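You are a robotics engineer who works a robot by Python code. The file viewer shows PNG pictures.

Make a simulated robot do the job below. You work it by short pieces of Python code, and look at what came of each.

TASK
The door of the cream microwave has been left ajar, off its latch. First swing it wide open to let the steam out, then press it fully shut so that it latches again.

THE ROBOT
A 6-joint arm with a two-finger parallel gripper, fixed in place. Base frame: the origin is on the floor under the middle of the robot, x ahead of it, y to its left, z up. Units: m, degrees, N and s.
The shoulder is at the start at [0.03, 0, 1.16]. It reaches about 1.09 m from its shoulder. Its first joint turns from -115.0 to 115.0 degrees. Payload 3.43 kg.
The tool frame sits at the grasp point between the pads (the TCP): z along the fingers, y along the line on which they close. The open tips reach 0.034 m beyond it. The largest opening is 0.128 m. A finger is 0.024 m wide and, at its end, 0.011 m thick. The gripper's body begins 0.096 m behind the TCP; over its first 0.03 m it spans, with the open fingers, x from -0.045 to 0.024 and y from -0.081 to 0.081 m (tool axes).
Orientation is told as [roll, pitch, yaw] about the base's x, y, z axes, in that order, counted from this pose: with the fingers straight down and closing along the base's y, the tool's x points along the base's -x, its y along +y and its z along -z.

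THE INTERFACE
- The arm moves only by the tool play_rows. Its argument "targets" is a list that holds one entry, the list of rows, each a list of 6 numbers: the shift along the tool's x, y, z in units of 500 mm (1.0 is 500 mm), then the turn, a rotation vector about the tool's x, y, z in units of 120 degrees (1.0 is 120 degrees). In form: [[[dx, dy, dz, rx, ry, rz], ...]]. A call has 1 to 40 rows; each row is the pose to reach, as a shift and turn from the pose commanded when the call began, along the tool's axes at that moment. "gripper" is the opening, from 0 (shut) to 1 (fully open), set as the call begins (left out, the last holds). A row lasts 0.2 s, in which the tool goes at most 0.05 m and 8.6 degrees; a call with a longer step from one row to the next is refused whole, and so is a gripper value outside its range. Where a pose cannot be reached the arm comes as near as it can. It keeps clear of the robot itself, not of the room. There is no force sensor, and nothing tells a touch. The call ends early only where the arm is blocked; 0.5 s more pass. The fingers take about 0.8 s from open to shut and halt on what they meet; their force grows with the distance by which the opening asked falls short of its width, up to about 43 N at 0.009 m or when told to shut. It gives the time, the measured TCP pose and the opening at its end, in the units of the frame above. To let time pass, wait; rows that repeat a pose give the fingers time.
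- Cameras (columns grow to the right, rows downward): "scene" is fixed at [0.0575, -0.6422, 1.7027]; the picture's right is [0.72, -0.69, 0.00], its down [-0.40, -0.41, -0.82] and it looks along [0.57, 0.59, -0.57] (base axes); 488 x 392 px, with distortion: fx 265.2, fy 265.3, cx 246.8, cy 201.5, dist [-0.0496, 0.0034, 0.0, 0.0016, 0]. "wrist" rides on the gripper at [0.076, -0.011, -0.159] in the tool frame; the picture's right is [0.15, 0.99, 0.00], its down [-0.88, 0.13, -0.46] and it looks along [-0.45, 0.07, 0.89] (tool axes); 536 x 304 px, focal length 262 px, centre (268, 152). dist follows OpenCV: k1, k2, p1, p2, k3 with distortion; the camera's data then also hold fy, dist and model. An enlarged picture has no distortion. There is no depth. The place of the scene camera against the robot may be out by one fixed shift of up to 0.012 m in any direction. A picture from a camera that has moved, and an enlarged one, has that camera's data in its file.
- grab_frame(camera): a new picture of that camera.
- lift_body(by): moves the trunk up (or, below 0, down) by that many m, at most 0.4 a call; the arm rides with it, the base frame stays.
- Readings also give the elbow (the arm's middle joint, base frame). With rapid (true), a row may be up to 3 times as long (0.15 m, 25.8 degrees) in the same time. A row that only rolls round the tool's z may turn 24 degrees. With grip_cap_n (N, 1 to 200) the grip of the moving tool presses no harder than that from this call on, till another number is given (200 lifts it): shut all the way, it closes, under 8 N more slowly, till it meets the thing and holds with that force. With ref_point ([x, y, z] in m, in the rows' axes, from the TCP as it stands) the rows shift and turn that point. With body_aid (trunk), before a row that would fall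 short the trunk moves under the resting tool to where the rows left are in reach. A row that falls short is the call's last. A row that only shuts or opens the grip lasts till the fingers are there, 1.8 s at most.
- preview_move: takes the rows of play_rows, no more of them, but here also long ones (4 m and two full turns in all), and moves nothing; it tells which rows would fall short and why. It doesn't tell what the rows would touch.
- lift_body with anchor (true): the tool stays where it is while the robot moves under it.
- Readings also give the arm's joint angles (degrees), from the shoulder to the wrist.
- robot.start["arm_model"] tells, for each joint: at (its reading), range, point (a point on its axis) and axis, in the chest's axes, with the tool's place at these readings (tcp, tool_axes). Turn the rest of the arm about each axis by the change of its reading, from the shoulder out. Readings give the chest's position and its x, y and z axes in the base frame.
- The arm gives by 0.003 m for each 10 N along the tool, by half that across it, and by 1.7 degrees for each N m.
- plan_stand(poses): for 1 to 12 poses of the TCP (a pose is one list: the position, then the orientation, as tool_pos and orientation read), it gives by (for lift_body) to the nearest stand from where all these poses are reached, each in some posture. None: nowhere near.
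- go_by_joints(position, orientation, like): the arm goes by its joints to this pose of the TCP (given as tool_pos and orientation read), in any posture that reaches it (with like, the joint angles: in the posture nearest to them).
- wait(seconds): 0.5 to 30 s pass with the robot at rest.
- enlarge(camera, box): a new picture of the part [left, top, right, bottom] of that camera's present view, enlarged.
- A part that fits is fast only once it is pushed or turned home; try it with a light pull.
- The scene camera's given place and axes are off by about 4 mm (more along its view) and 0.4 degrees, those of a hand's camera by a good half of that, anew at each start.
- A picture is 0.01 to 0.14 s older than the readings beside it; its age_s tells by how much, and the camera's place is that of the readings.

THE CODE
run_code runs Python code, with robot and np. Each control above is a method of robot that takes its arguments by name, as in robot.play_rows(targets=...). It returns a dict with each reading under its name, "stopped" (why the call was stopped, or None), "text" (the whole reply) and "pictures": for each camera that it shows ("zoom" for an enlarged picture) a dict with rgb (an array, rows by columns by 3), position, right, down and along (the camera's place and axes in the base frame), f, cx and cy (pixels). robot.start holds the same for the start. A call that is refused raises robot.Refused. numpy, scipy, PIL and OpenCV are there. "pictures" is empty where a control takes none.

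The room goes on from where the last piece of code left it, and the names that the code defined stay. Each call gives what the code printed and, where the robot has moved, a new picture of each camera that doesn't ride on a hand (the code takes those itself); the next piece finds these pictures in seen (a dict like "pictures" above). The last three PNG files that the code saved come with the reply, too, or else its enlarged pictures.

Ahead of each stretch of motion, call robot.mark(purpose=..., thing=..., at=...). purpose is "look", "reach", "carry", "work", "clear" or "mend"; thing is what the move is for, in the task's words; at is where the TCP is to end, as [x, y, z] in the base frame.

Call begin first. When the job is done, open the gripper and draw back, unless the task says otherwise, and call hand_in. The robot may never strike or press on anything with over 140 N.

Request:
begin()

```text
The code runs in /workdir/runs/start0.
time: 0.0
tool_pos: [0.3209, 0.4677, 1.2818]
orientation: [-0.1, 0.0, 0.0]
opening: 0.128
joint angles: [-58.1, 12.3, 0.0, 87.1, 0.0, 80.5, 58.0]
elbow: [0.1018, 0.1115, 1.5634]
trunk travel left (down, up): [-0.675, 0.115]
chest position: [0.0298, 0.0009, 1.1596]
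chest axes: [[1.0, 0.0004, 0.0], [-0.0004, 1.0, -0.0001], [0.0, 0.0001, 1.0]]
at 0 s; pictures: scene
```

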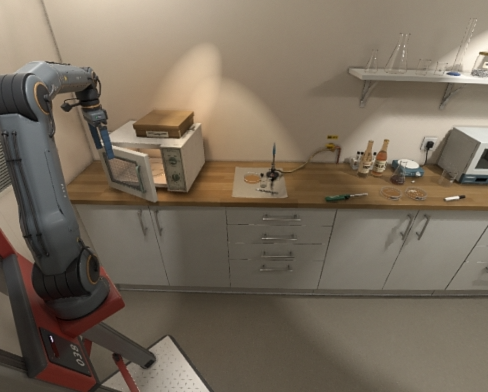

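```python
from PIL import Image
import json
s=robot.start
print({k:v for k,v in s.items() if k not in('pictures',)})
print({k:{a:b for a,b in v.items() if a!='rgb'} for k,v in s['pictures'].items()})
z=robot.enlarge(camera='scene',box=[70,90,230,220])
print(z['text'])
Z1=z['pictures']['zoom']
print({a:b for a,b in Z1.items() if a!='rgb'}, Z1['rgb'].shape)
Image.fromarray(Z1['rgb']).save('z1.png')
w=robot.grab_frame(camera='wrist')
W0=w['pictures']['wrist']
print({a:b for a,b in W0.items() if a!='rgb'})
Image.fromarray(W0['rgb']).resize((1072,608),Image.LANCZOS).save('w0.png')
```

```text
{'stopped': None, 'text': 'time: 0.0\ntool_pos: [0.3209, 0.4677, 1.2818]\norientation: [-0.1, 0.0, 0.0]\nopening: 0.128\njoint angles: [-58.1, 12.3, 0.0, 87.1, 0.0, 80.5, 58.0]\nelbow: [0.1018, 0.1115, 1.5634]\ntrunk travel left (down, up): [-0.675, 0.115]\nchest position: [0.0298, 0.0009, 1.1596]\nchest axes: [[1.0, 0.0004, 0.0], [-0.0004, 1.0, -0.0001], [0.0, 0.0001, 1.0]]', 'time': 0.0, 'tool_pos': [0.3209, 0.4677, 1.2818], 'orientation': [-0.1, 0.0, 0.0], 'opening': 0.128, 'joint angles': [-58.1, 12.3, 0.0, 87.1, 0.0, 80.5, 58.0], 'elbow': [0.1018, 0.1115, 1.5634], 'trunk travel left (down, up)': [-0.675, 0.115], 'chest position': [0.0298, 0.0009, 1.1596], 'chest axes': [[1.0, 0.0004, 0.0], [-0.0004, 1.0, -0.0001], [0.0, 0.0001, 1.0]], 'arm_model': {'at': [-58.05, 12.33, 0.0, 87.12, 0.0, 80.55, 58.03], 'range': [[-112.0, 112.0], [-18.0, 155.0], [0.0, 0.0], [2.0, 147.0], [-164.0, 164.0], [-115.0, 115.0], [-172.0, 172.0]], 'point': [[0.0, -0.0001, -0.0999], [0.0, -0.0001, 0.0001], [0.0143, 0.0227, 0.1231], [0.0687, 0.11, 0.4016], [0.1424, 0.2282, 0.42], [0.2915, 0.4673, 0.3732], [0.2915, 0.4673, 0.3032]], 'axis': [[0.0, 0.0001, -1.0], [-0.8485, 0.5291, 0.0001], [0.0, 0.0, 0.0], [-0.8485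, 0.5291, 0.0001], [0.522, 0.837, -0.1641], [-0.8485, 0.5291, 0.0], [0.0001, 0.0001, -1.0]], 'slides': [False, False, False, False, False, False, False], 'tcp': [0.2915, 0.4673, 0.1222], 'tool_axes': [[-1.0, -0.0004, -0.0001], [-0.0004, 1.0, 0.0001], [0.0001, 0.0001, -1.0]]}}
{'scene': {'position': array([ 0.0575, -0.6422,  1.7027]), 'right': array([ 0.7227, -0.6911,  0.    ]), 'down': array([-0.3955, -0.4136, -0.8201]), 'along': array([ 0.5668,  0.5927, -0.5723]), 'f': 265.2, 'cx': 246.8, 'cy': 201.5, 'fy': 265.3, 'dist': array([-0.0496,  0.0034,  0.    ,  0.0016,  0.    ]), 'model': 'radial', 'age_s': 0.034}, 'wrist': {'position': array([0.2459, 0.4564, 1.4412]), 'right': array([-1.457e-01,  9.893e-01, -5.000e-04]), 'down': array([0.881 , 0.1299, 0.455 ]), 'along': array([ 0.4502,  0.0658, -0.8905]), 'f': 262.3, 'cx': 268.0, 'cy': 152.0, 'age_s': 0.03}}
2.92 times; it has an f, cx and cy of its own
{'position': array([ 0.0575, -0.6422,  1.7027]), 'right': array([ 0.7227, -0.6911,  0.    ]), 'down': array([-0.3955, -0.4136, -0.8201]), 'along': array([ 0.5668,  0.5927, -0.5723]), 'f': 773.6, 'cx': 535.7, 'cy': 336.4, 'age_s': 0.034} (392, 488, 3)
{'position': array([0.2459, 0.4564, 1.4412]), 'right': array([-1.457e-01,  9.893e-01, -5.000e-04]), 'down': array([0.881 , 0.1299, 0.455 ]), 'along': array([ 0.4502,  0.0658, -0.8905]), 'f': 262.3, 'cx': 268.0, 'cy': 152.0, 'age_s': 0.03}
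at 0 s; pictures: z1.png, w0.png
```

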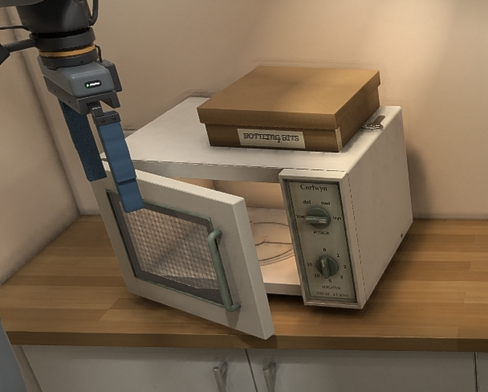

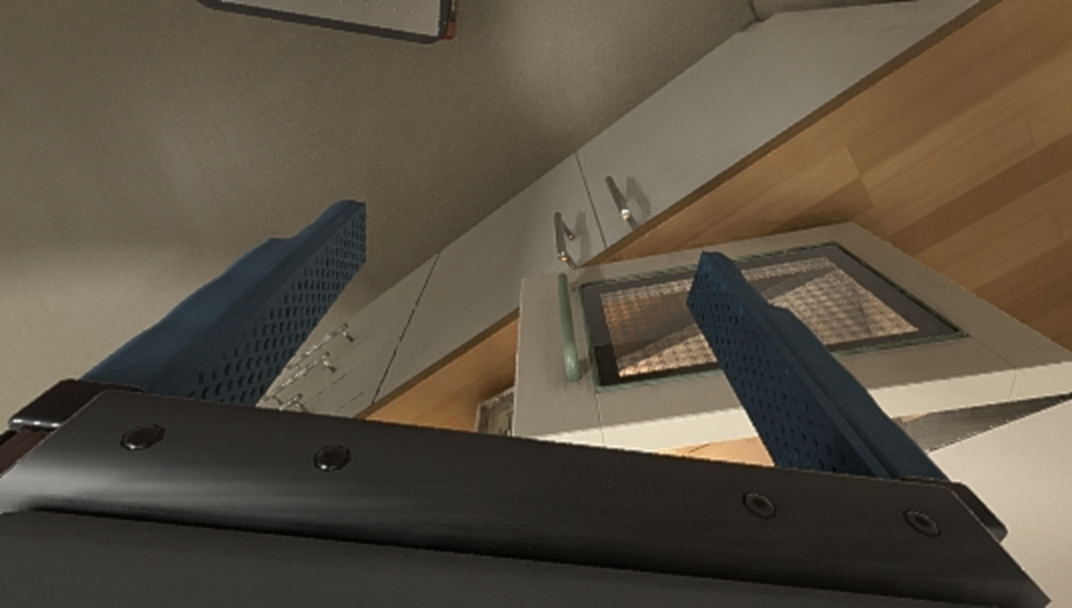

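```python
def sv(P,name,scale=2):
    im=Image.fromarray(P['rgb']); im=im.resize((im.width*scale,im.height*scale),Image.BICUBIC); im.save(name)
Z2=robot.enlarge(camera='scene',box=[95,135,175,210])['pictures']['zoom']
Z3=robot.enlarge(camera='wrist',box=[230,95,400,235])['pictures']['zoom']
Z4=robot.enlarge(camera='wrist',box=[380,95,536,235])['pictures']['zoom']
for Z in (Z2,Z3,Z4): print({a:b for a,b in Z.items() if a!='rgb'}, Z['rgb'].shape)
sv(Z2,'z2.png');sv(Z3,'z3.png');sv(Z4,'z4.png')
```

```text
{'position': array([ 0.0575, -0.6422,  1.7027]), 'right': array([ 0.7227, -0.6911,  0.    ]), 'down': array([-0.3955, -0.4136, -0.8201]), 'along': array([ 0.5668,  0.5927, -0.5723]), 'f': 1354.4, 'cx': 825.0, 'cy': 347.1, 'age_s': 0.034} (392, 488, 3)
{'position': array([0.2459, 0.4564, 1.4412]), 'right': array([-1.457e-01,  9.893e-01, -5.000e-04]), 'down': array([0.881 , 0.1299, 0.455 ]), 'along': array([ 0.4502,  0.0658, -0.8905]), 'f': 569.7, 'cx': 165.9, 'cy': 123.8, 'age_s': 0.03} (304, 536, 3)
{'position': array([0.2459, 0.4564, 1.4412]), 'right': array([-1.457e-01,  9.893e-01, -5.000e-04]), 'down': array([0.881 , 0.1299, 0.455 ]), 'along': array([ 0.4502,  0.0658, -0.8905]), 'f': 569.7, 'cx': -45.9, 'cy': 123.8, 'age_s': 0.03} (304, 536, 3)
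at 0 s; pictures: z2.png, z3.png, z4.png
```

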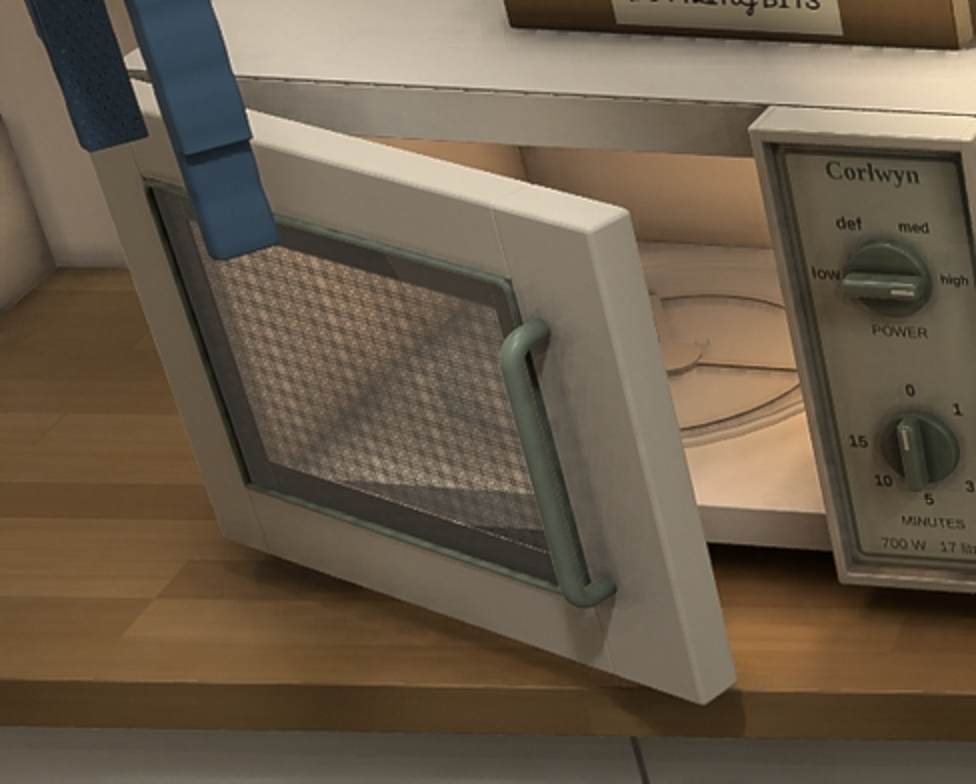

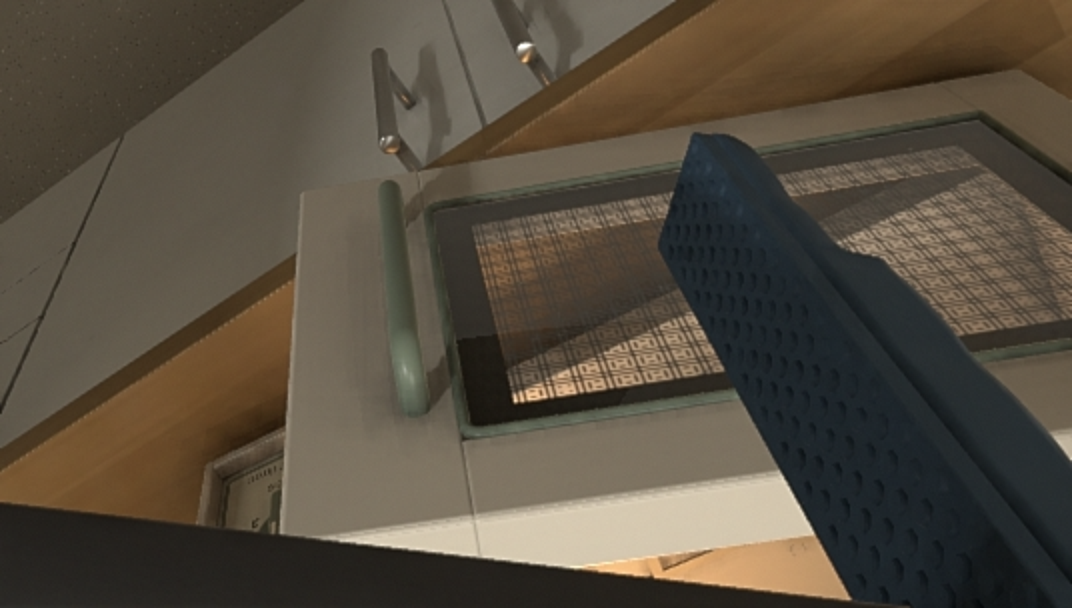

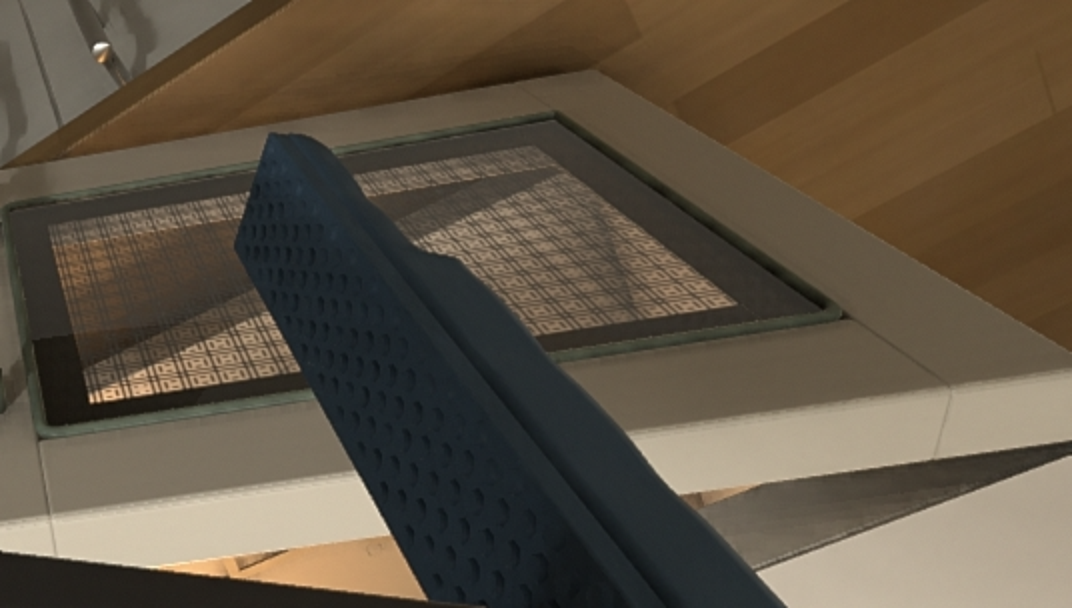

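```python
import cv2
def ray(P,u,v,s=1):
    u=(u+0.5)/s-0.5; v=(v+0.5)/s-0.5
    x=(u-P['cx'])/P['f']; y=(v-P['cy'])/P.get('fy',P['f'])
    if 'dist' in P:
        q=cv2.undistortPoints(np.array([[[x,y]]],float),np.eye(3),np.array(P['dist'],float))[0,0]; x,y=q
    d=x*np.array(P['right'])+y*np.array(P['down'])+np.array(P['along'])
    return np.array(P['position']),d/np.linalg.norm(d)
def tri(*rs):
    A=np.zeros((3,3));b=np.zeros(3)
    for o,d in rs:
        M=np.eye(3)-np.outer(d,d);A+=M;b+=M@o
    p=np.linalg.solve(A,b)
    return p,[round(float(np.linalg.norm(np.cross(p-o,d))),4) for o,d in rs]
def onz(r,z):
    o,d=r; return o+d*(z-o[2])/d[2]
def proj(P,p,s=1):
    q=np.array(p)-P['position']; x=q@P['right']/(q@P['along']); y=q@P['down']/(q@P['along'])
    if 'dist' in P:
        k1,k2,p1,p2,k3=P['dist']; r2=x*x+y*y; k=1+k1*r2+k2*r2*r2
        x,y=x*k+2*p1*x*y+p2*(r2+2*x*x), y*k+p1*(r2+2*y*y)+2*p2*x*y
    return np.array([(x*P['f']+P['cx']+.5)*s-.5,(y*P.get('fy',P['f'])+P['cy']+.5)*s-.5])
np.set_printoptions(precision=4,suppress=True)
pts={'bot free':((704,704),Z3,(302,194)),'top free':((588,233),Z3,(283,536)),'bot hinge':((224,538),Z4,(596,69)),
'win tf':((511,280),Z3,(464,438)),'win bh':((248,487),Z4,(556,112)),'win th':((143,179),Z4,(843,318)),
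'h top':((514,348),Z3,(406,368)),'h bot':((578,594),Z3,(388,190)),'seam top':((491,205),Z3,(473,514)), 'h root top':((538,330),Z3,(413,405)),'panel':((843,583),Z3,(209,466))}
for k,(a,Z,b) in pts.items():
    print(k,tri(ray(Z2,*a,2),ray(Z,*b,2)))
```

```text
bot free (array([0.4769, 0.475 , 0.931 ]), [0.0004, 0.0004])
top free (array([0.475 , 0.4751, 1.1837]), [0.0027, 0.0027])
bot hinge (array([0.364 , 0.7954, 0.9332]), [0.0, 0.0])
win tf (array([0.4561, 0.529 , 1.149 ]), [0.0017, 0.0017])
win bh (array([0.3749, 0.7572, 0.9769]), [0.0002, 0.0002])
win th (array([0.3741, 0.7514, 1.1535]), [0.0, 0.0])
h top (array([0.4445, 0.5098, 1.1273]), [0.0001, 0.0001])
h bot (array([0.4418, 0.5089, 0.9949]), [0.0013, 0.0013])
seam top (array([0.4555, 0.5276, 1.1865]), [0.0019, 0.0019])
h root top (array([0.458 , 0.5144, 1.1293]), [0.0006, 0.0006])
panel (array([0.5656, 0.4464, 0.9992]), [0.023, 0.023])
at 0 s; pictures: none, as the robot has not moved
```

```python
for k,a in {'tlb':(190,97),'trb':(400,106),'pan r':(340,178),'pan l':(279,174),'pan l back':(283,169)}.items():
    print(k,onz(ray(Z1,*a),1.186))
for k,a in {'body fl':(126,66),'body f1':(240,76),'body f2':(760,106),'pan l f':(751,130),'pan lb':(768,108),'door free back':(628,210),'door free front':(588,233),'doorback':(250,111)}.items():
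    print(k,onz(ray(Z2,*a,2),1.186))
for k,a in {'body edge1':(757,573),'body edge2':(1071,450),'door back1':(760,485),'door back2':(1071,440),'door front1':(640,430),'door front2':(1071,363),'seam f':(949,386),'seam b':(936,458)}.items():
    print(k,onz(ray(Z4,*a,2),1.186))
Z5=robot.enlarge(camera='scene',box=[40,100,140,220])['pictures']['zoom']
Z6=robot.enlarge(camera='wrist',box=[456,150,536,230])['pictures']['zoom']
Z7=robot.enlarge(camera='scene',box=[140,135,215,200])['pictures']['zoom']
sv(Z5,'z5.png');sv(Z6,'z6.png');sv(Z7,'z7.png')
```

```text
tlb [0.6516 1.0279 1.186 ]
trb [0.9361 0.6763 1.186 ]
pan r [0.6516 0.4467 1.186 ]
pan l [0.587  0.5314 1.186 ]
pan l back [0.6023 0.546  1.186 ]
body fl [0.3982 0.8156 1.186 ]
body f1 [0.4344 0.763  1.186 ]
body f2 [0.6019 0.5507 1.186 ]
pan l f [0.5844 0.5273 1.186 ]
pan lb [0.6034 0.5458 1.186 ]
door free back [0.5004 0.484  1.186 ]
door free front [0.4765 0.4739 1.186 ]
doorback [0.4211 0.7151 1.186 ]
body edge1 [0.4447 0.7378 1.186 ]
body edge2 [0.39   0.8022 1.186 ]
door back1 [0.414 0.723 1.186]
door back2 [0.3869 0.8001 1.186 ]
door front1 [0.401  0.6814 1.186 ]
door front2 [0.3638 0.785  1.186 ]
seam f [0.3753 0.7571 1.186 ]
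seam b [0.398  0.7668 1.186 ]
at 0 s; pictures: z5.png, z6.png, z7.png
```

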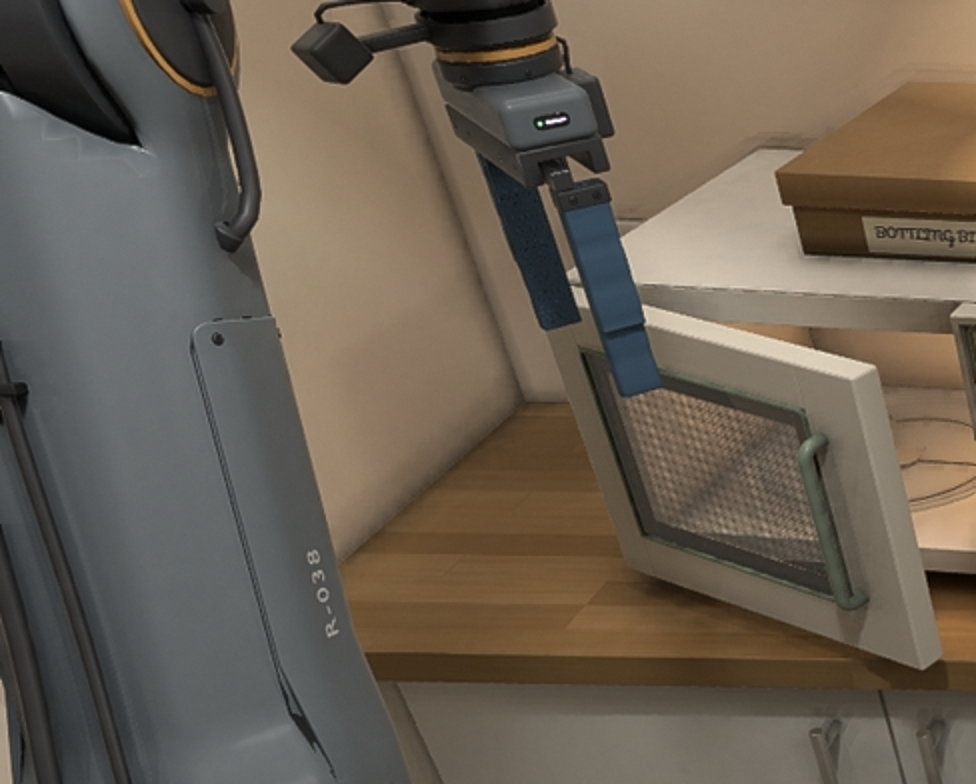

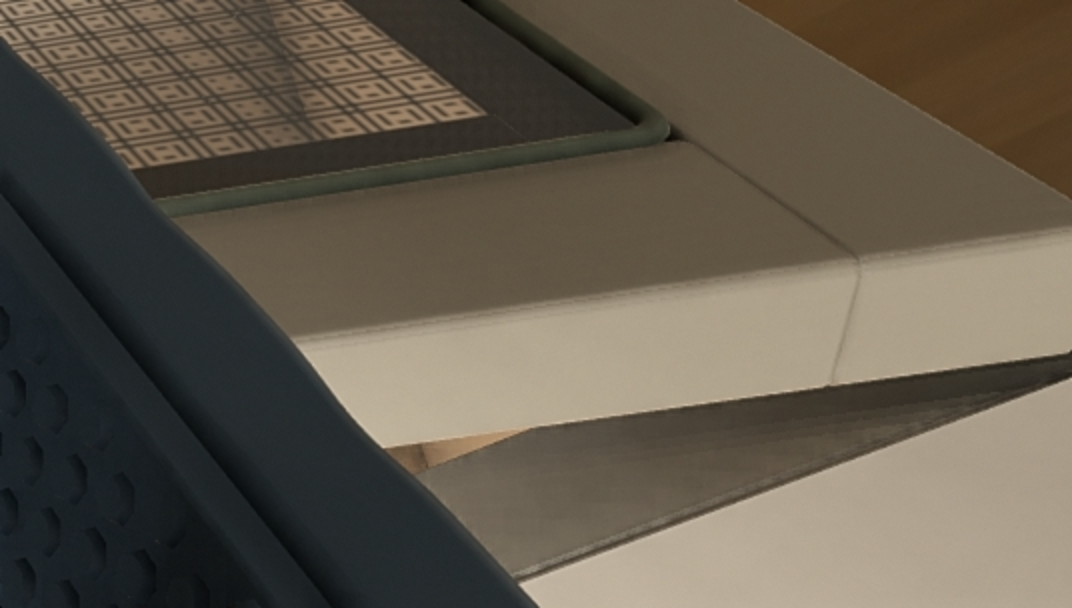

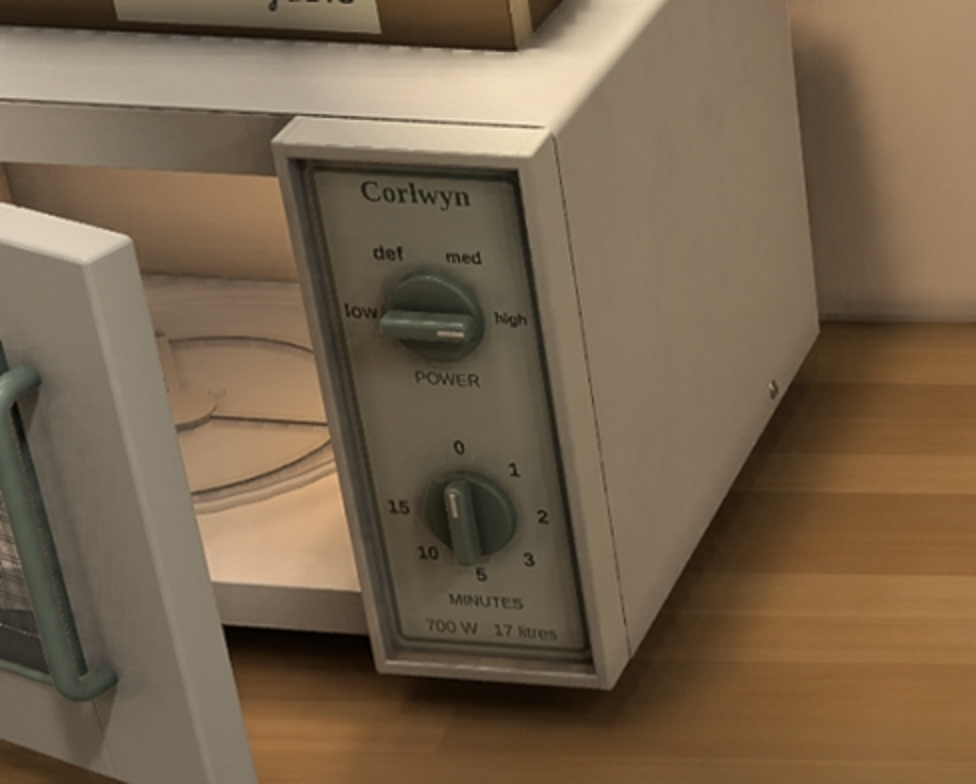

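```python
zc=0.915
for k,a in {'wall corner':(525,402),'wall 2':(340,562),'front1':(370,652),'front2':(900,660)}.items():
    print(k,onz(ray(Z5,*a,2),zc))
for k,a in {'box fl':(210,146),'box fr':(338,152)}.items():
    print(k,onz(ray(Z1,*a),1.186))
Z8=robot.enlarge(camera='scene',box=[92,128,132,160])['pictures']['zoom']
Z9=robot.enlarge(camera='scene',box=[128,152,178,204])['pictures']['zoom']
Z10=robot.enlarge(camera='wrist',box=[250,125,330,225])['pictures']['zoom']
for Z in (Z8,Z9,Z10): print(Z['f'],Z['cx'],Z['cy'])
sv(Z8,'z8.png');sv(Z9,'z9.png');sv(Z10,'z10.png')
```

```text
wall corner [0.4195 1.2504 0.915 ]
wall 2 [0.186  1.0203 0.915 ]
front1 [0.1643 0.8415 0.915 ]
front2 [0.4791 0.5243 0.915 ]
box fl [0.5594 0.7323 1.186 ]
box fr [0.7107 0.5479 1.186 ]
3056.8 1828.9 871.4
1972.8 949.5 372.9
797.5 201.1 82.1
at 0 s; pictures: z8.png, z9.png, z10.png
```

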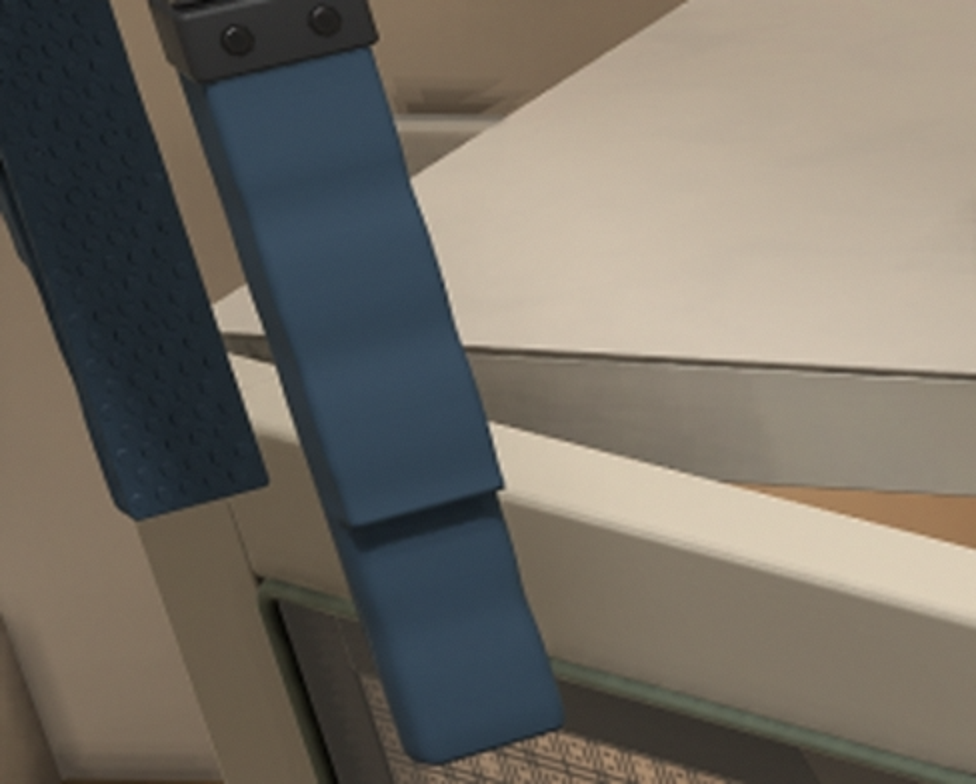

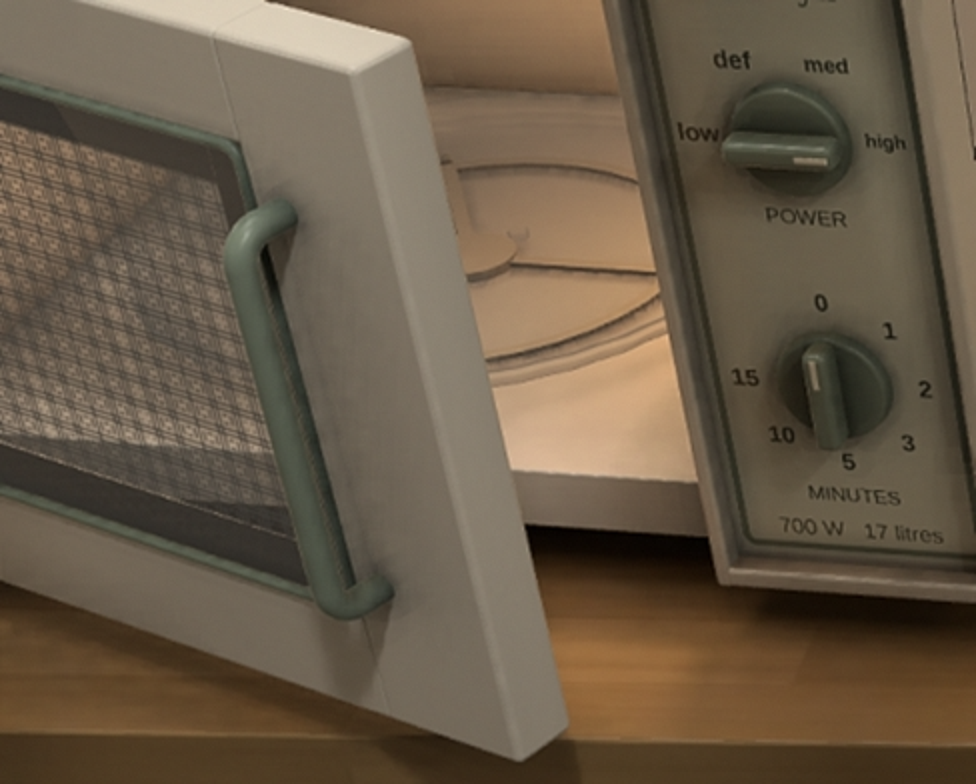

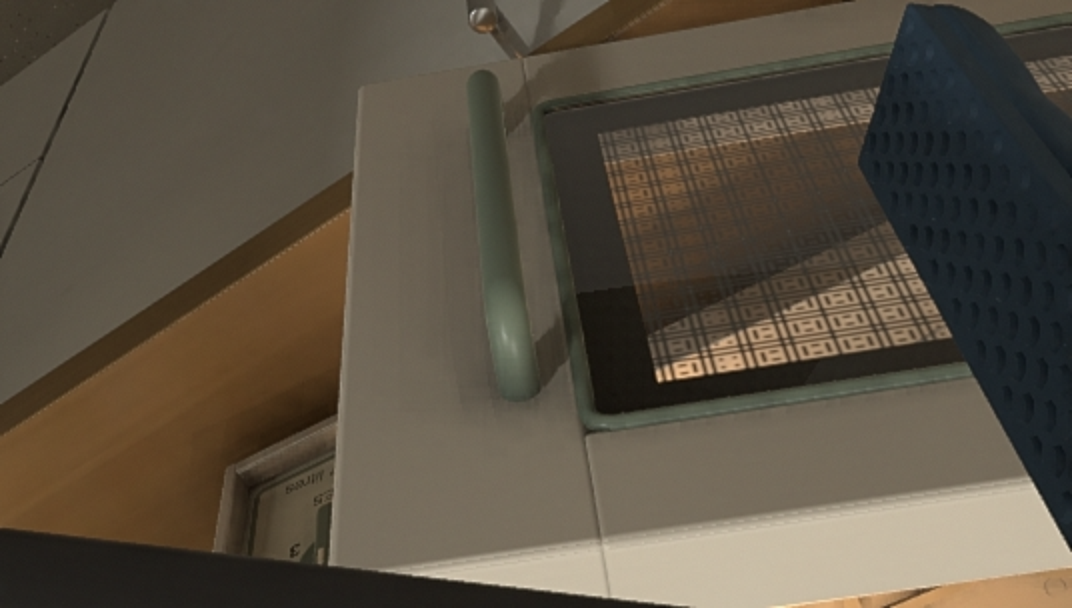

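```python
from scipy.spatial.transform import Rotation as Rot, Slerp
def plane(P,a,b,s=2):
    o,d1=ray(P,*a,s);_,d2=ray(P,*b,s);n=np.cross(d1,d2);n/=np.linalg.norm(n);return n,n@o
n1,c1=plane(Z9,(243,270),(331,585)); n2,c2=plane(Z10,(484,95),(505,315))
for zz in (1.02,1.1):
    print('bar',np.linalg.solve(np.array([n1,n2,[0,0,1]]),[c1,c2,zz]))
n1,c1=plane(Z9,(353,76),(518,760)); n2,c2=plane(Z10,(361,90),(334,560))
for zz in (0.95,1.17):
    print('edge',np.linalg.solve(np.array([n1,n2,[0,0,1]]),[c1,c2,zz]))
print('root',tri(ray(Z9,287,216,2),ray(Z10,517,385,2)))
print('panel bl',tri(ray(Z9,720,583,2),ray(Z10,227,467,2)), 'panel br',tri(ray(Z7,610,688,2),ray(Z10,227,467,2)))
R0=np.diag([-1.,1,-1])
def Rm(o): return Rot.from_euler('xyz',o,degrees=True).as_matrix()@R0
def ori(R): return Rot.from_matrix(R@R0).as_euler('xyz',degrees=True)
cmd=[np.array(s['tool_pos']),Rm([0,0,0])]
def rows_of(poses,base=None):
    p0,Rb=base or cmd
    return [list(map(float,np.r_[Rb.T@(p-p0)/0.5, np.degrees(Rot.from_matrix(Rb.T@R).as_rotvec())/120])) for p,R in poses]
def play(poses,**kw):
    r=robot.play_rows(targets=[rows_of(poses)],**kw)
    cmd[0],cmd[1]=poses[-1][0].copy(),poses[-1][1].copy()
    print(r['text']); print('cmd',cmd[0],ori(cmd[1]),'err mm',(np.array(r['tool_pos'])-cmd[0])*1000)
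    return r
A0=-50.7
def dvec(th): a=np.radians(A0-th); return np.array([np.cos(a),np.sin(a),0])
def nvec(th): a=np.radians(A0-th-90); return np.array([np.cos(a),np.sin(a),0])
H=np.array([0.386,0.804,0])
bar=np.array([0.443,0.509,0]); TH0=20.0
rr=(bar-H)@dvec(TH0); nn=(bar-H)@nvec(TH0); print(rr,nn)
def gp(th,out=0.005,z=1.10,tilt=15):
    return H+rr*dvec(th)+(nn+out)*nvec(th)+[0,0,z], Rm([0,-tilt,A0-th+90])
poses=[gp(20,0.06,1.14),gp(20)]+[gp(t) for t in list(range(30,101,10))+list(range(90,-1,-10))]
print(robot.preview_move(targets=[rows_of(poses)])['text'])
Z11=robot.enlarge(camera='scene',box=[0,60,110,250])['pictures']['zoom']; sv(Z11,'z11.png')
```

```text
bar [0.4426 0.5101 1.02  ]
bar [0.4418 0.5094 1.1   ]
edge [0.4765 0.4753 0.95  ]
edge [0.4772 0.4754 1.17  ]
root (array([0.4601, 0.5151, 1.1275]), [0.0012, 0.0012])
panel bl (array([0.5639, 0.4453, 1.0005]), [0.0228, 0.0228]) panel br (array([0.6512, 0.4446, 0.9292]), [0.0017, 0.0017])
0.29726060110170643 0.043705091610156746
would fall short: row 8, 9, 10, 11, 12, 13 (row 8: the arm would meet the robot's body; short by 0.038 m and 7.0 degrees; another posture of the arm reaches the last pose; with body_aid the robot looks for a place from which the rows are in reach)
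at 0 s; pictures: scene, z11.png
```

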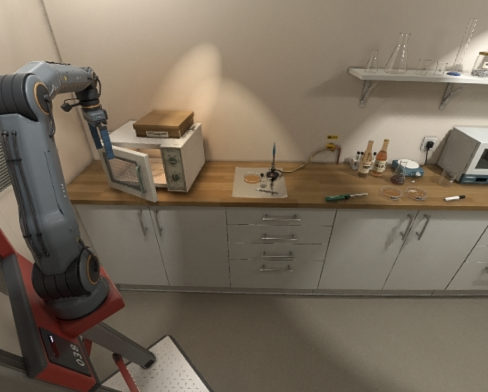

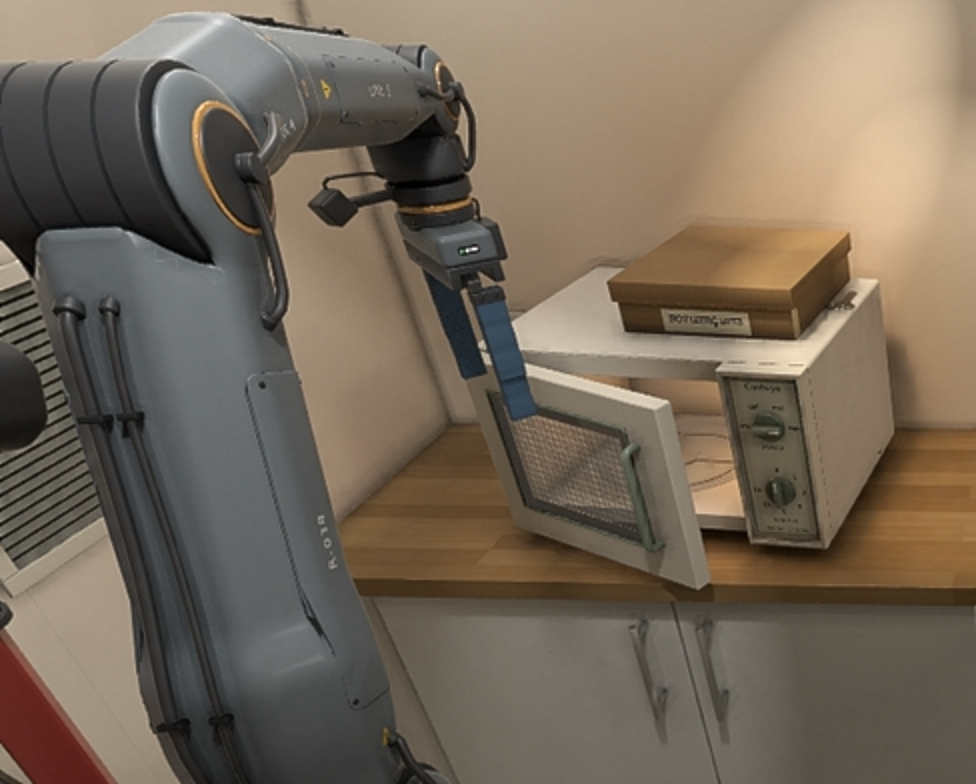

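```python
wn=np.array([0.702,-0.712,0]); wc=-0.596
def onwall(r): o,d=r; return o+d*(wc-wn@o)/(wn@d)
print('window',onwall(ray(Z11,105,545,2)),onwall(ray(Z11,10,598,2)),onwall(ray(Z11,25,262,2)))
def gp2(th,out=0.005,z=1.10,tilt=15,lag=0,roll=0):
    return H+rr*dvec(th)+(nn+out)*nvec(th)+[0,0,z], Rm([roll,-tilt,A0-th+90+lag])
ths=list(range(20,101,5))
for tilt,roll,lagk in [(15,0,0),(0,0,0),(30,0,0),(15,0,0.3),(15,0,0.6),(0,0,1.0),(15,15,0),(15,-15,0)]:
    poses=[gp2(t,tilt=tilt,roll=roll,lag=lagk*(t-20)) for t in ths]
    r=robot.preview_move(targets=[rows_of(poses)])
    print(tilt,roll,lagk,r['text'])
print(r.keys())
```

```text
window [-0.0426  0.795   1.0813] [-0.1253  0.7136  1.0915] [0.021  0.8578 1.3697]
15 0 0 would fall short: row 12, 13, 14, 15, 16, 17 (row 12: the arm would meet the robot's body; short by 0.014 m and 3.0 degrees; another posture of the arm reaches the last pose; with body_aid the robot looks for a place from which the rows are in reach)
0 0 0 would fall short: row 15, 16, 17 (row 15: the arm would meet the robot's body; short by 0.029 m and 5.0 degrees; the last pose is in reach with the trunk moved by 0.05 m; with body_aid the robot looks for a place from which the rows are in reach)
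30 0 0 would fall short: row 10, 11, 12, 13, 14, 15, 16, 17 (row 10: the arm would meet the robot's body; short by 0.015 m and 3.0 degrees; another posture of the arm reaches the last pose; with body_aid the robot looks for a place from which the rows are in reach)
15 0 0.3 would fall short: row 13, 14, 15, 16, 17 (row 13: the arm would meet the robot's body; short by 0.027 m and 4.0 degrees; another posture of the arm reaches the last pose; with body_aid the robot looks for a place from which the rows are in reach)
15 0 0.6 would fall short: row 13, 14, 15, 16, 17 (row 13: the arm would meet the robot's body; short by 0.011 m and 1.0 degrees; the last pose is in reach with the trunk moved by 0.1 m; with body_aid the robot looks for a place from which the rows are in reach)
0 0 1.0 would fall short: row 15, 16, 17 (row 15: the arm would meet the robot's body; short by 0.029 m and 0.0 degrees; the last pose is in reach with the trunk moved by 0.05 m; with body_aid the robot looks for a place from which the rows are in reach)
15 15 0 would fall short: row 13, 14, 15, 16, 17 (row 13: the arm would meet the robot's body; short by 0.011 m and 2.0 degrees; the last pose is in reach with the trunk moved by 0.1 m; with body_aid the robot looks for a place from which the rows are in reach)
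15 -15 0 every row is in reach
dict_keys(['stopped', 'text', 'every row is in reach', 'pictures'])
at 0 s; pictures: scene
```

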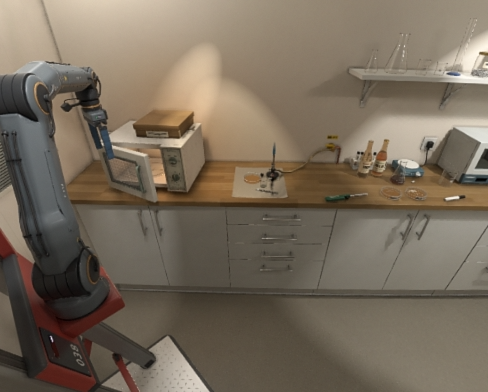

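```python
def P6(pr): return list(map(float,np.r_[pr[0],ori(pr[1])]))
for tilt,lagk,zz in [(15,0,1.10),(15,0.3,1.10),(10,0,1.10),(10,0.3,1.10),(5,0,1.11),(0,0,1.11)]:
    for top in (90,95,100):
        poses=[gp2(t,tilt=tilt,z=zz,lag=lagk*max(0,t-20)) for t in (0,20,50,70,80,85,top)]
        r=robot.plan_stand(poses=[P6(p) for p in poses])
        print(tilt,lagk,top,r['text'])
```

```text
15 0 90 by: 0.1
15 0 95 by: 0.1
15 0 100 by: 0.1
15 0.3 90 by: None
15 0.3 95 by: None
15 0.3 100 by: None
10 0 90 by: 0.1
10 0 95 by: 0.1
10 0 100 by: 0.1
10 0.3 90 by: 0.1
10 0.3 95 by: 0.1
10 0.3 100 by: 0.1
5 0 90 by: 0.1
5 0 95 by: 0.1
5 0 100 by: 0.1
0 0 90 by: 0.1
0 0 95 by: 0.1
0 0 100 by: 0.1
at 0 s; pictures: scene
```

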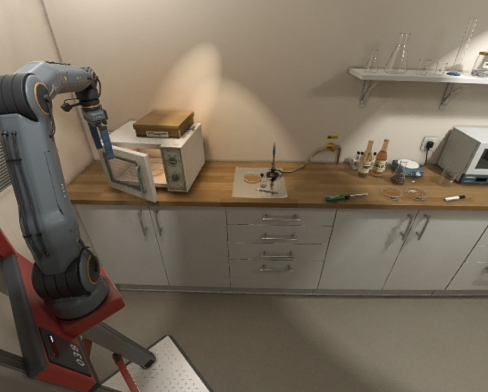

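```python
robot.mark(purpose='reach',thing='door of the cream microwave',at=[0.321,0.468,1.387])
r=robot.lift_body(by=0.105)
print(r['text'])
cmd=[np.array(r['tool_pos']),Rm(r['orientation'])]
W1=robot.grab_frame(camera='wrist')['pictures']['wrist']; sv(W1,'w1.png')
Z12=robot.enlarge(camera='wrist',box=[430,120,536,220])['pictures']['zoom']; sv(Z12,'z12.png')
Z13=robot.enlarge(camera='scene',box=[92,128,132,160])['pictures']['zoom']; sv(Z13,'z13.png')
for tilt,roll,lagk in [(15,0,0),(10,0,0),(5,0,0),(0,0,0),(15,0,0.3),(10,0,0.3)]:
    poses=[gp2(t,tilt=tilt,roll=roll,lag=lagk*(t-20)) for t in ths]
    print(tilt,roll,lagk,robot.preview_move(targets=[rows_of(poses)])['text'])
```

```text
time: 1.8
tool_pos: [0.3219, 0.4672, 1.3867]
orientation: [-0.1, 0.0, 0.0]
opening: 0.128
joint angles: [-55.6, 14.6, 0.0, 84.1, 0.0, 81.3, 55.5]
elbow: [0.0836, 0.1199, 1.6594]
trunk travel left (down, up): [-0.78, 0.01]
chest position: [0.0016, -0.0008, 1.2637]
chest axes: [[1.0, 0.0, 0.0001], [0.0, 1.0, -0.0001], [-0.0001, 0.0001, 1.0]]
15 0 0 every row is in reach
10 0 0 every row is in reach
5 0 0 every row is in reach
0 0 0 every row is in reach
15 0 0.3 would fall short: row 13, 14, 15, 16, 17 (row 13: the arm would meet the robot's body; short by 0.025 m and 3.0 degrees; another posture of the arm reaches the last pose; with body_aid the robot looks for a place from which the rows are in reach)
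10 0 0.3 every row is in reach
at 2 s; pictures: scene, w1.png, z12.png, z13.png
```

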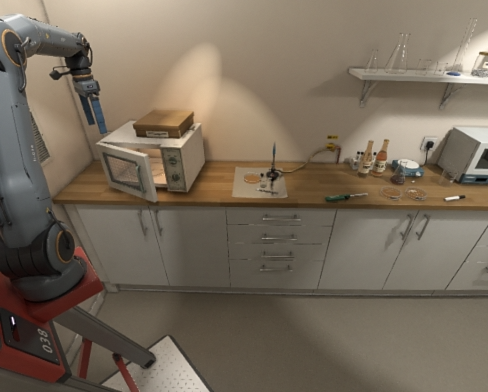

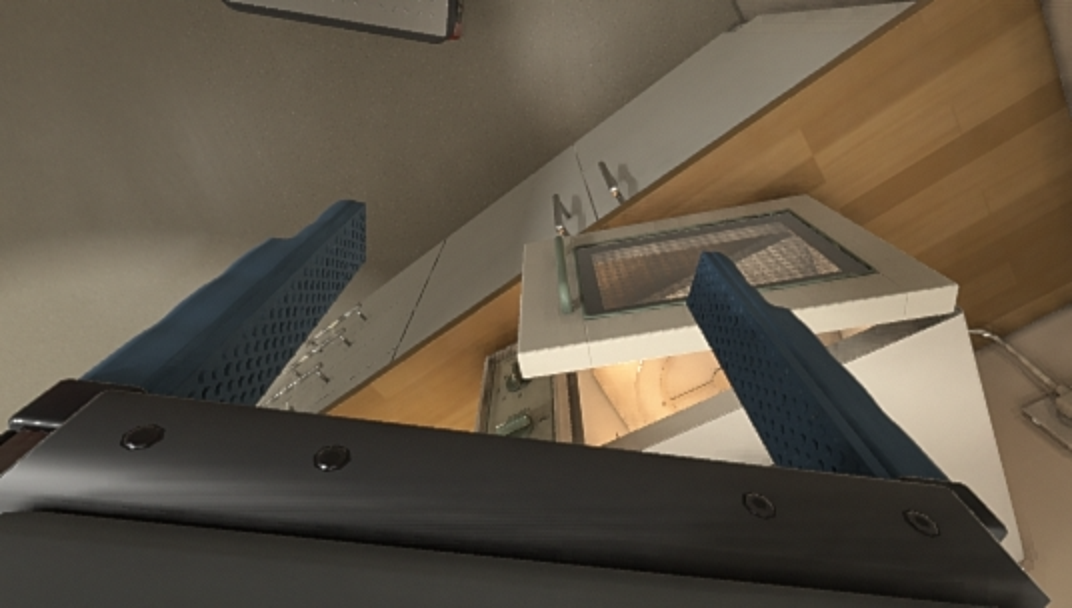

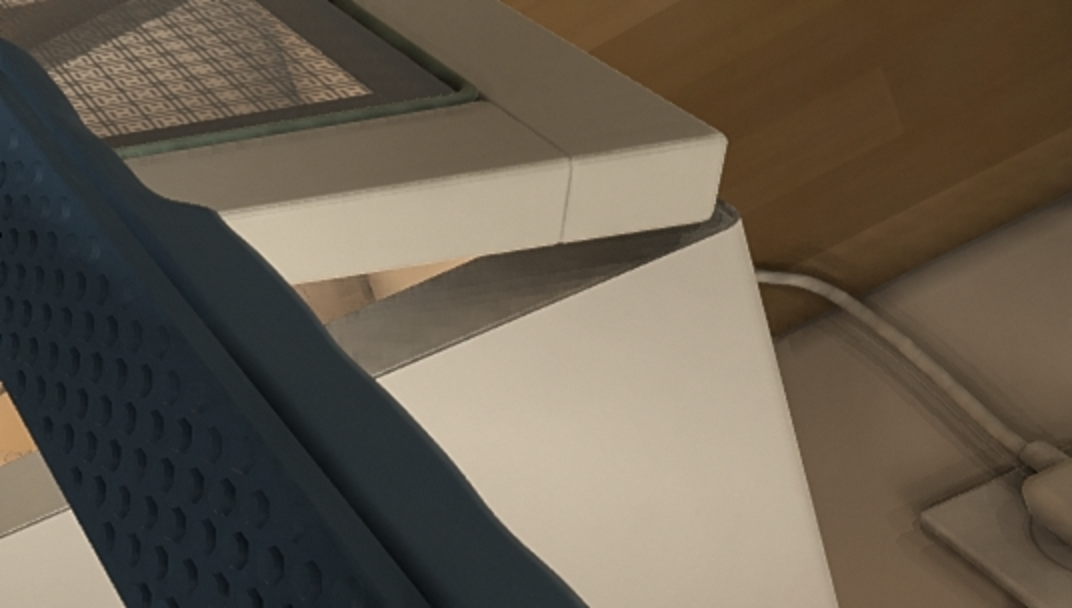

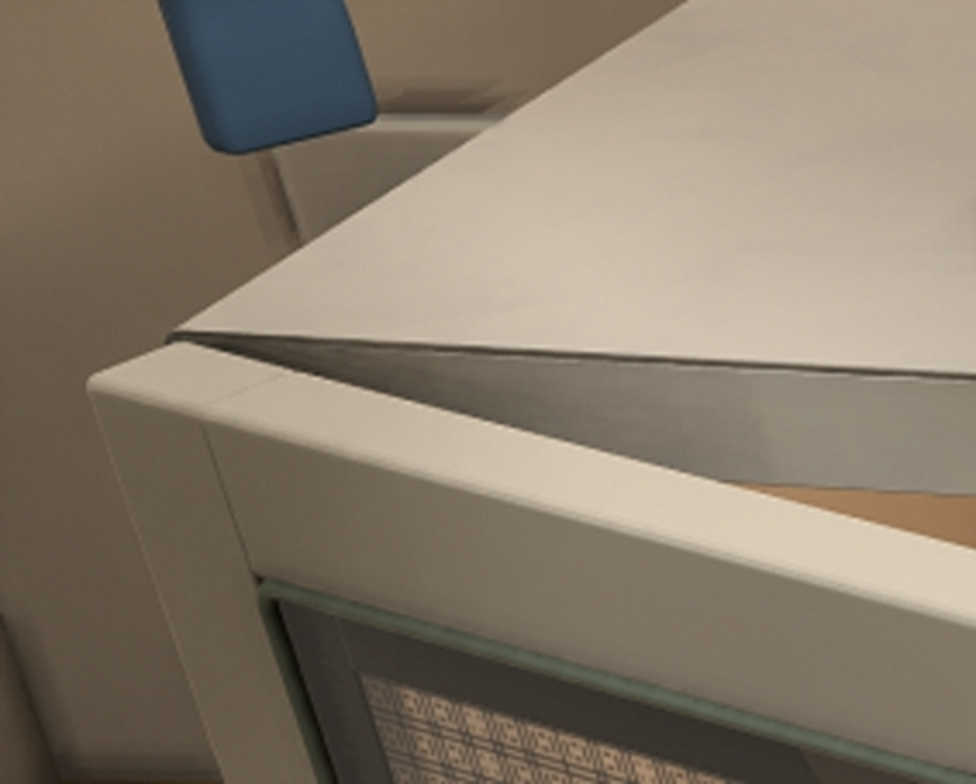

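```python
for k,a,b in [('door fl',(88,383),(727,138)),('door bl',(180,342),(712,220)),('body fl',(172,332),(740,217)),('seam f',(200,409),(570,158)),('seam b',(284,374),(561,243))]:
    print(k,tri(ray(Z13,*a,2),ray(Z12,*b,2)),onz(ray(Z12,*b,2),1.186))
for k,b in [('body e1',(378,379)),('body e0',(0,540)),('body e2',(700,240)),('side',(835,600))]:
    print(k,onz(ray(Z12,*b,2),1.186))
Z14=robot.enlarge(camera='wrist',box=[235,130,375,235])['pictures']['zoom']; sv(Z14,'z14.png')
Z15=robot.enlarge(camera='wrist',box=[460,130,500,170])['pictures']['zoom']; sv(Z15,'z15.png')
```

```text
door fl (array([0.3642, 0.7943, 1.1881]), [0.0005, 0.0005]) [0.3644 0.7963 1.186 ]
door bl (array([0.3859, 0.8011, 1.1893]), [0.0006, 0.0006]) [0.3866 0.8043 1.186 ]
body fl (array([0.3853, 0.8079, 1.1892]), [0.0018, 0.0018]) [0.3847 0.8109 1.186 ]
seam f (array([0.3748, 0.7568, 1.1902]), [0.0009, 0.0009]) [0.3753 0.7602 1.186 ]
seam b (array([0.3964, 0.7658, 1.1899]), [0.0004, 0.0004]) [0.3986 0.7692 1.186 ]
body e1 [0.4452 0.7398 1.186 ]
body e0 [0.513  0.6558 1.186 ]
body e2 [0.3925 0.8042 1.186 ]
side [0.4987 0.9031 1.186 ]
at 2 s; pictures: z14.png, z15.png
```

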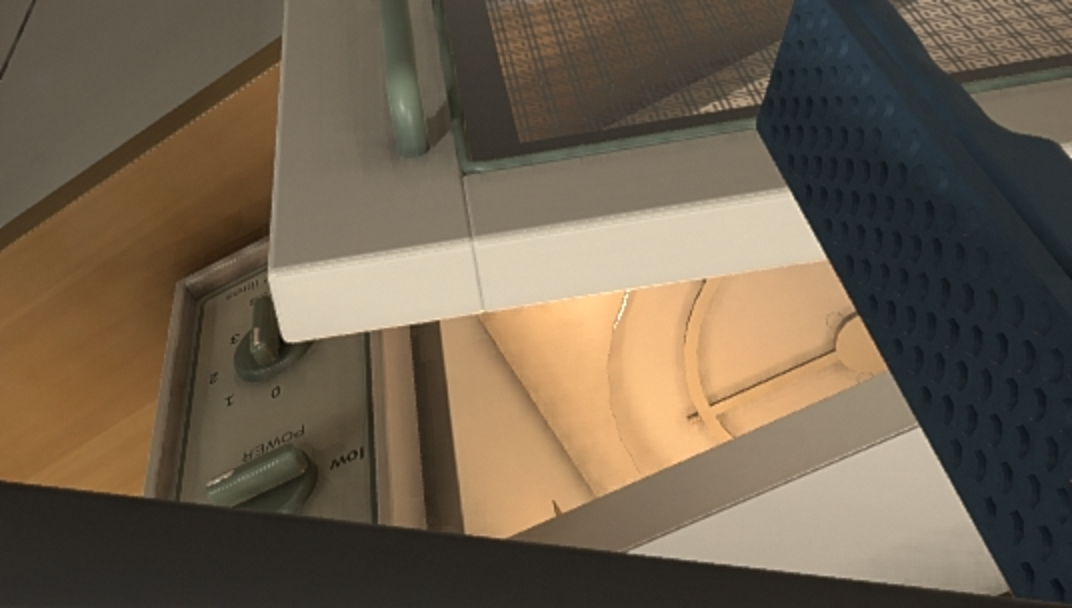

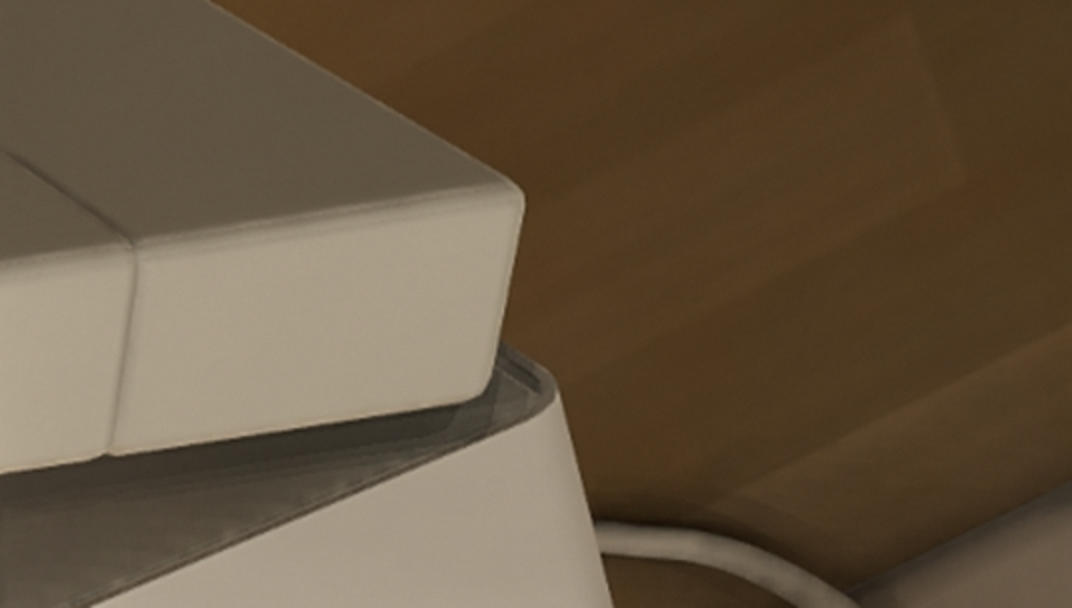

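```python
H=np.array([0.370,0.797,0]); bar=np.array([0.4422,0.5097,0]); A0=-50.8; TH0=19.9
rr=(bar-H)@dvec(TH0); nn=(bar-H)@nvec(TH0); print(rr,nn)
def gp(th,out=0.003,z=1.105,tilt=10,side=0.0):
    return H+(rr+side)*dvec(th)+(nn+out)*nvec(th)+[0,0,z], Rm([0,-tilt,A0-th+90])
def ease(n): t=np.arange(1,n+1)/n; return t*t*(3-2*t)
def line(a,b,n,via=None):
    sl=Slerp([0,1],Rot.from_matrix([a[1],b[1]])); out=[]
    for u in ease(n):
        p=a[0]*(1-u)+b[0]*u if via is None else a[0]*(1-u)**2+2*u*(1-u)*via+b[0]*u*u
        out.append((p,sl(u).as_matrix()))
    return out
pre=gp(TH0,out=0.05,z=1.135)
print(pre[0])
robot.mark(purpose='reach',thing='door handle of the cream microwave',at=list(map(float,gp(TH0)[0])))
r=play(line(cmd,pre,10,via=np.array([0.355,0.48,1.2])),gripper=0.42)
W2=robot.grab_frame(camera='wrist')['pictures']['wrist']; sv(W2,'w2.png')
Z16=robot.enlarge(camera='scene',box=[105,135,175,205])['pictures']['zoom']; sv(Z16,'z16.png')
for zz in (1.0,1.06,1.12): print(proj(W2,bar+[0,0,zz],2))
```

```text
0.29501715254375654 0.026814356322199848
[0.395  0.4932 1.135 ]
time: 4.2
tool_pos: [0.3946, 0.4952, 1.1344]
orientation: [0.3, -10.0, 19.4]
opening: 0.054
joint angles: [-53.7, 29.2, 0.0, 99.2, -7.8, 43.5, 39.5]
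elbow: [0.1461, 0.1957, 1.612]
joints allow a turn about the tool's z of: [130.0, -210.0]
trunk travel left (down, up): [-0.78, 0.01]
chest position: [0.0017, -0.0007, 1.2637]
chest axes: [[1.0, 0.0, -0.0001], [0.0, 1.0, -0.0002], [0.0001, 0.0002, 1.0]]
cmd [0.395  0.4932 1.135 ] [  0.  -10.   19.3] err mm [-0.41    2.0257 -0.6   ]
[525.1846 227.9077]
[520.684  285.1037]
[514.2112 367.364 ]
at 4 s; pictures: scene, w2.png, z16.png
```

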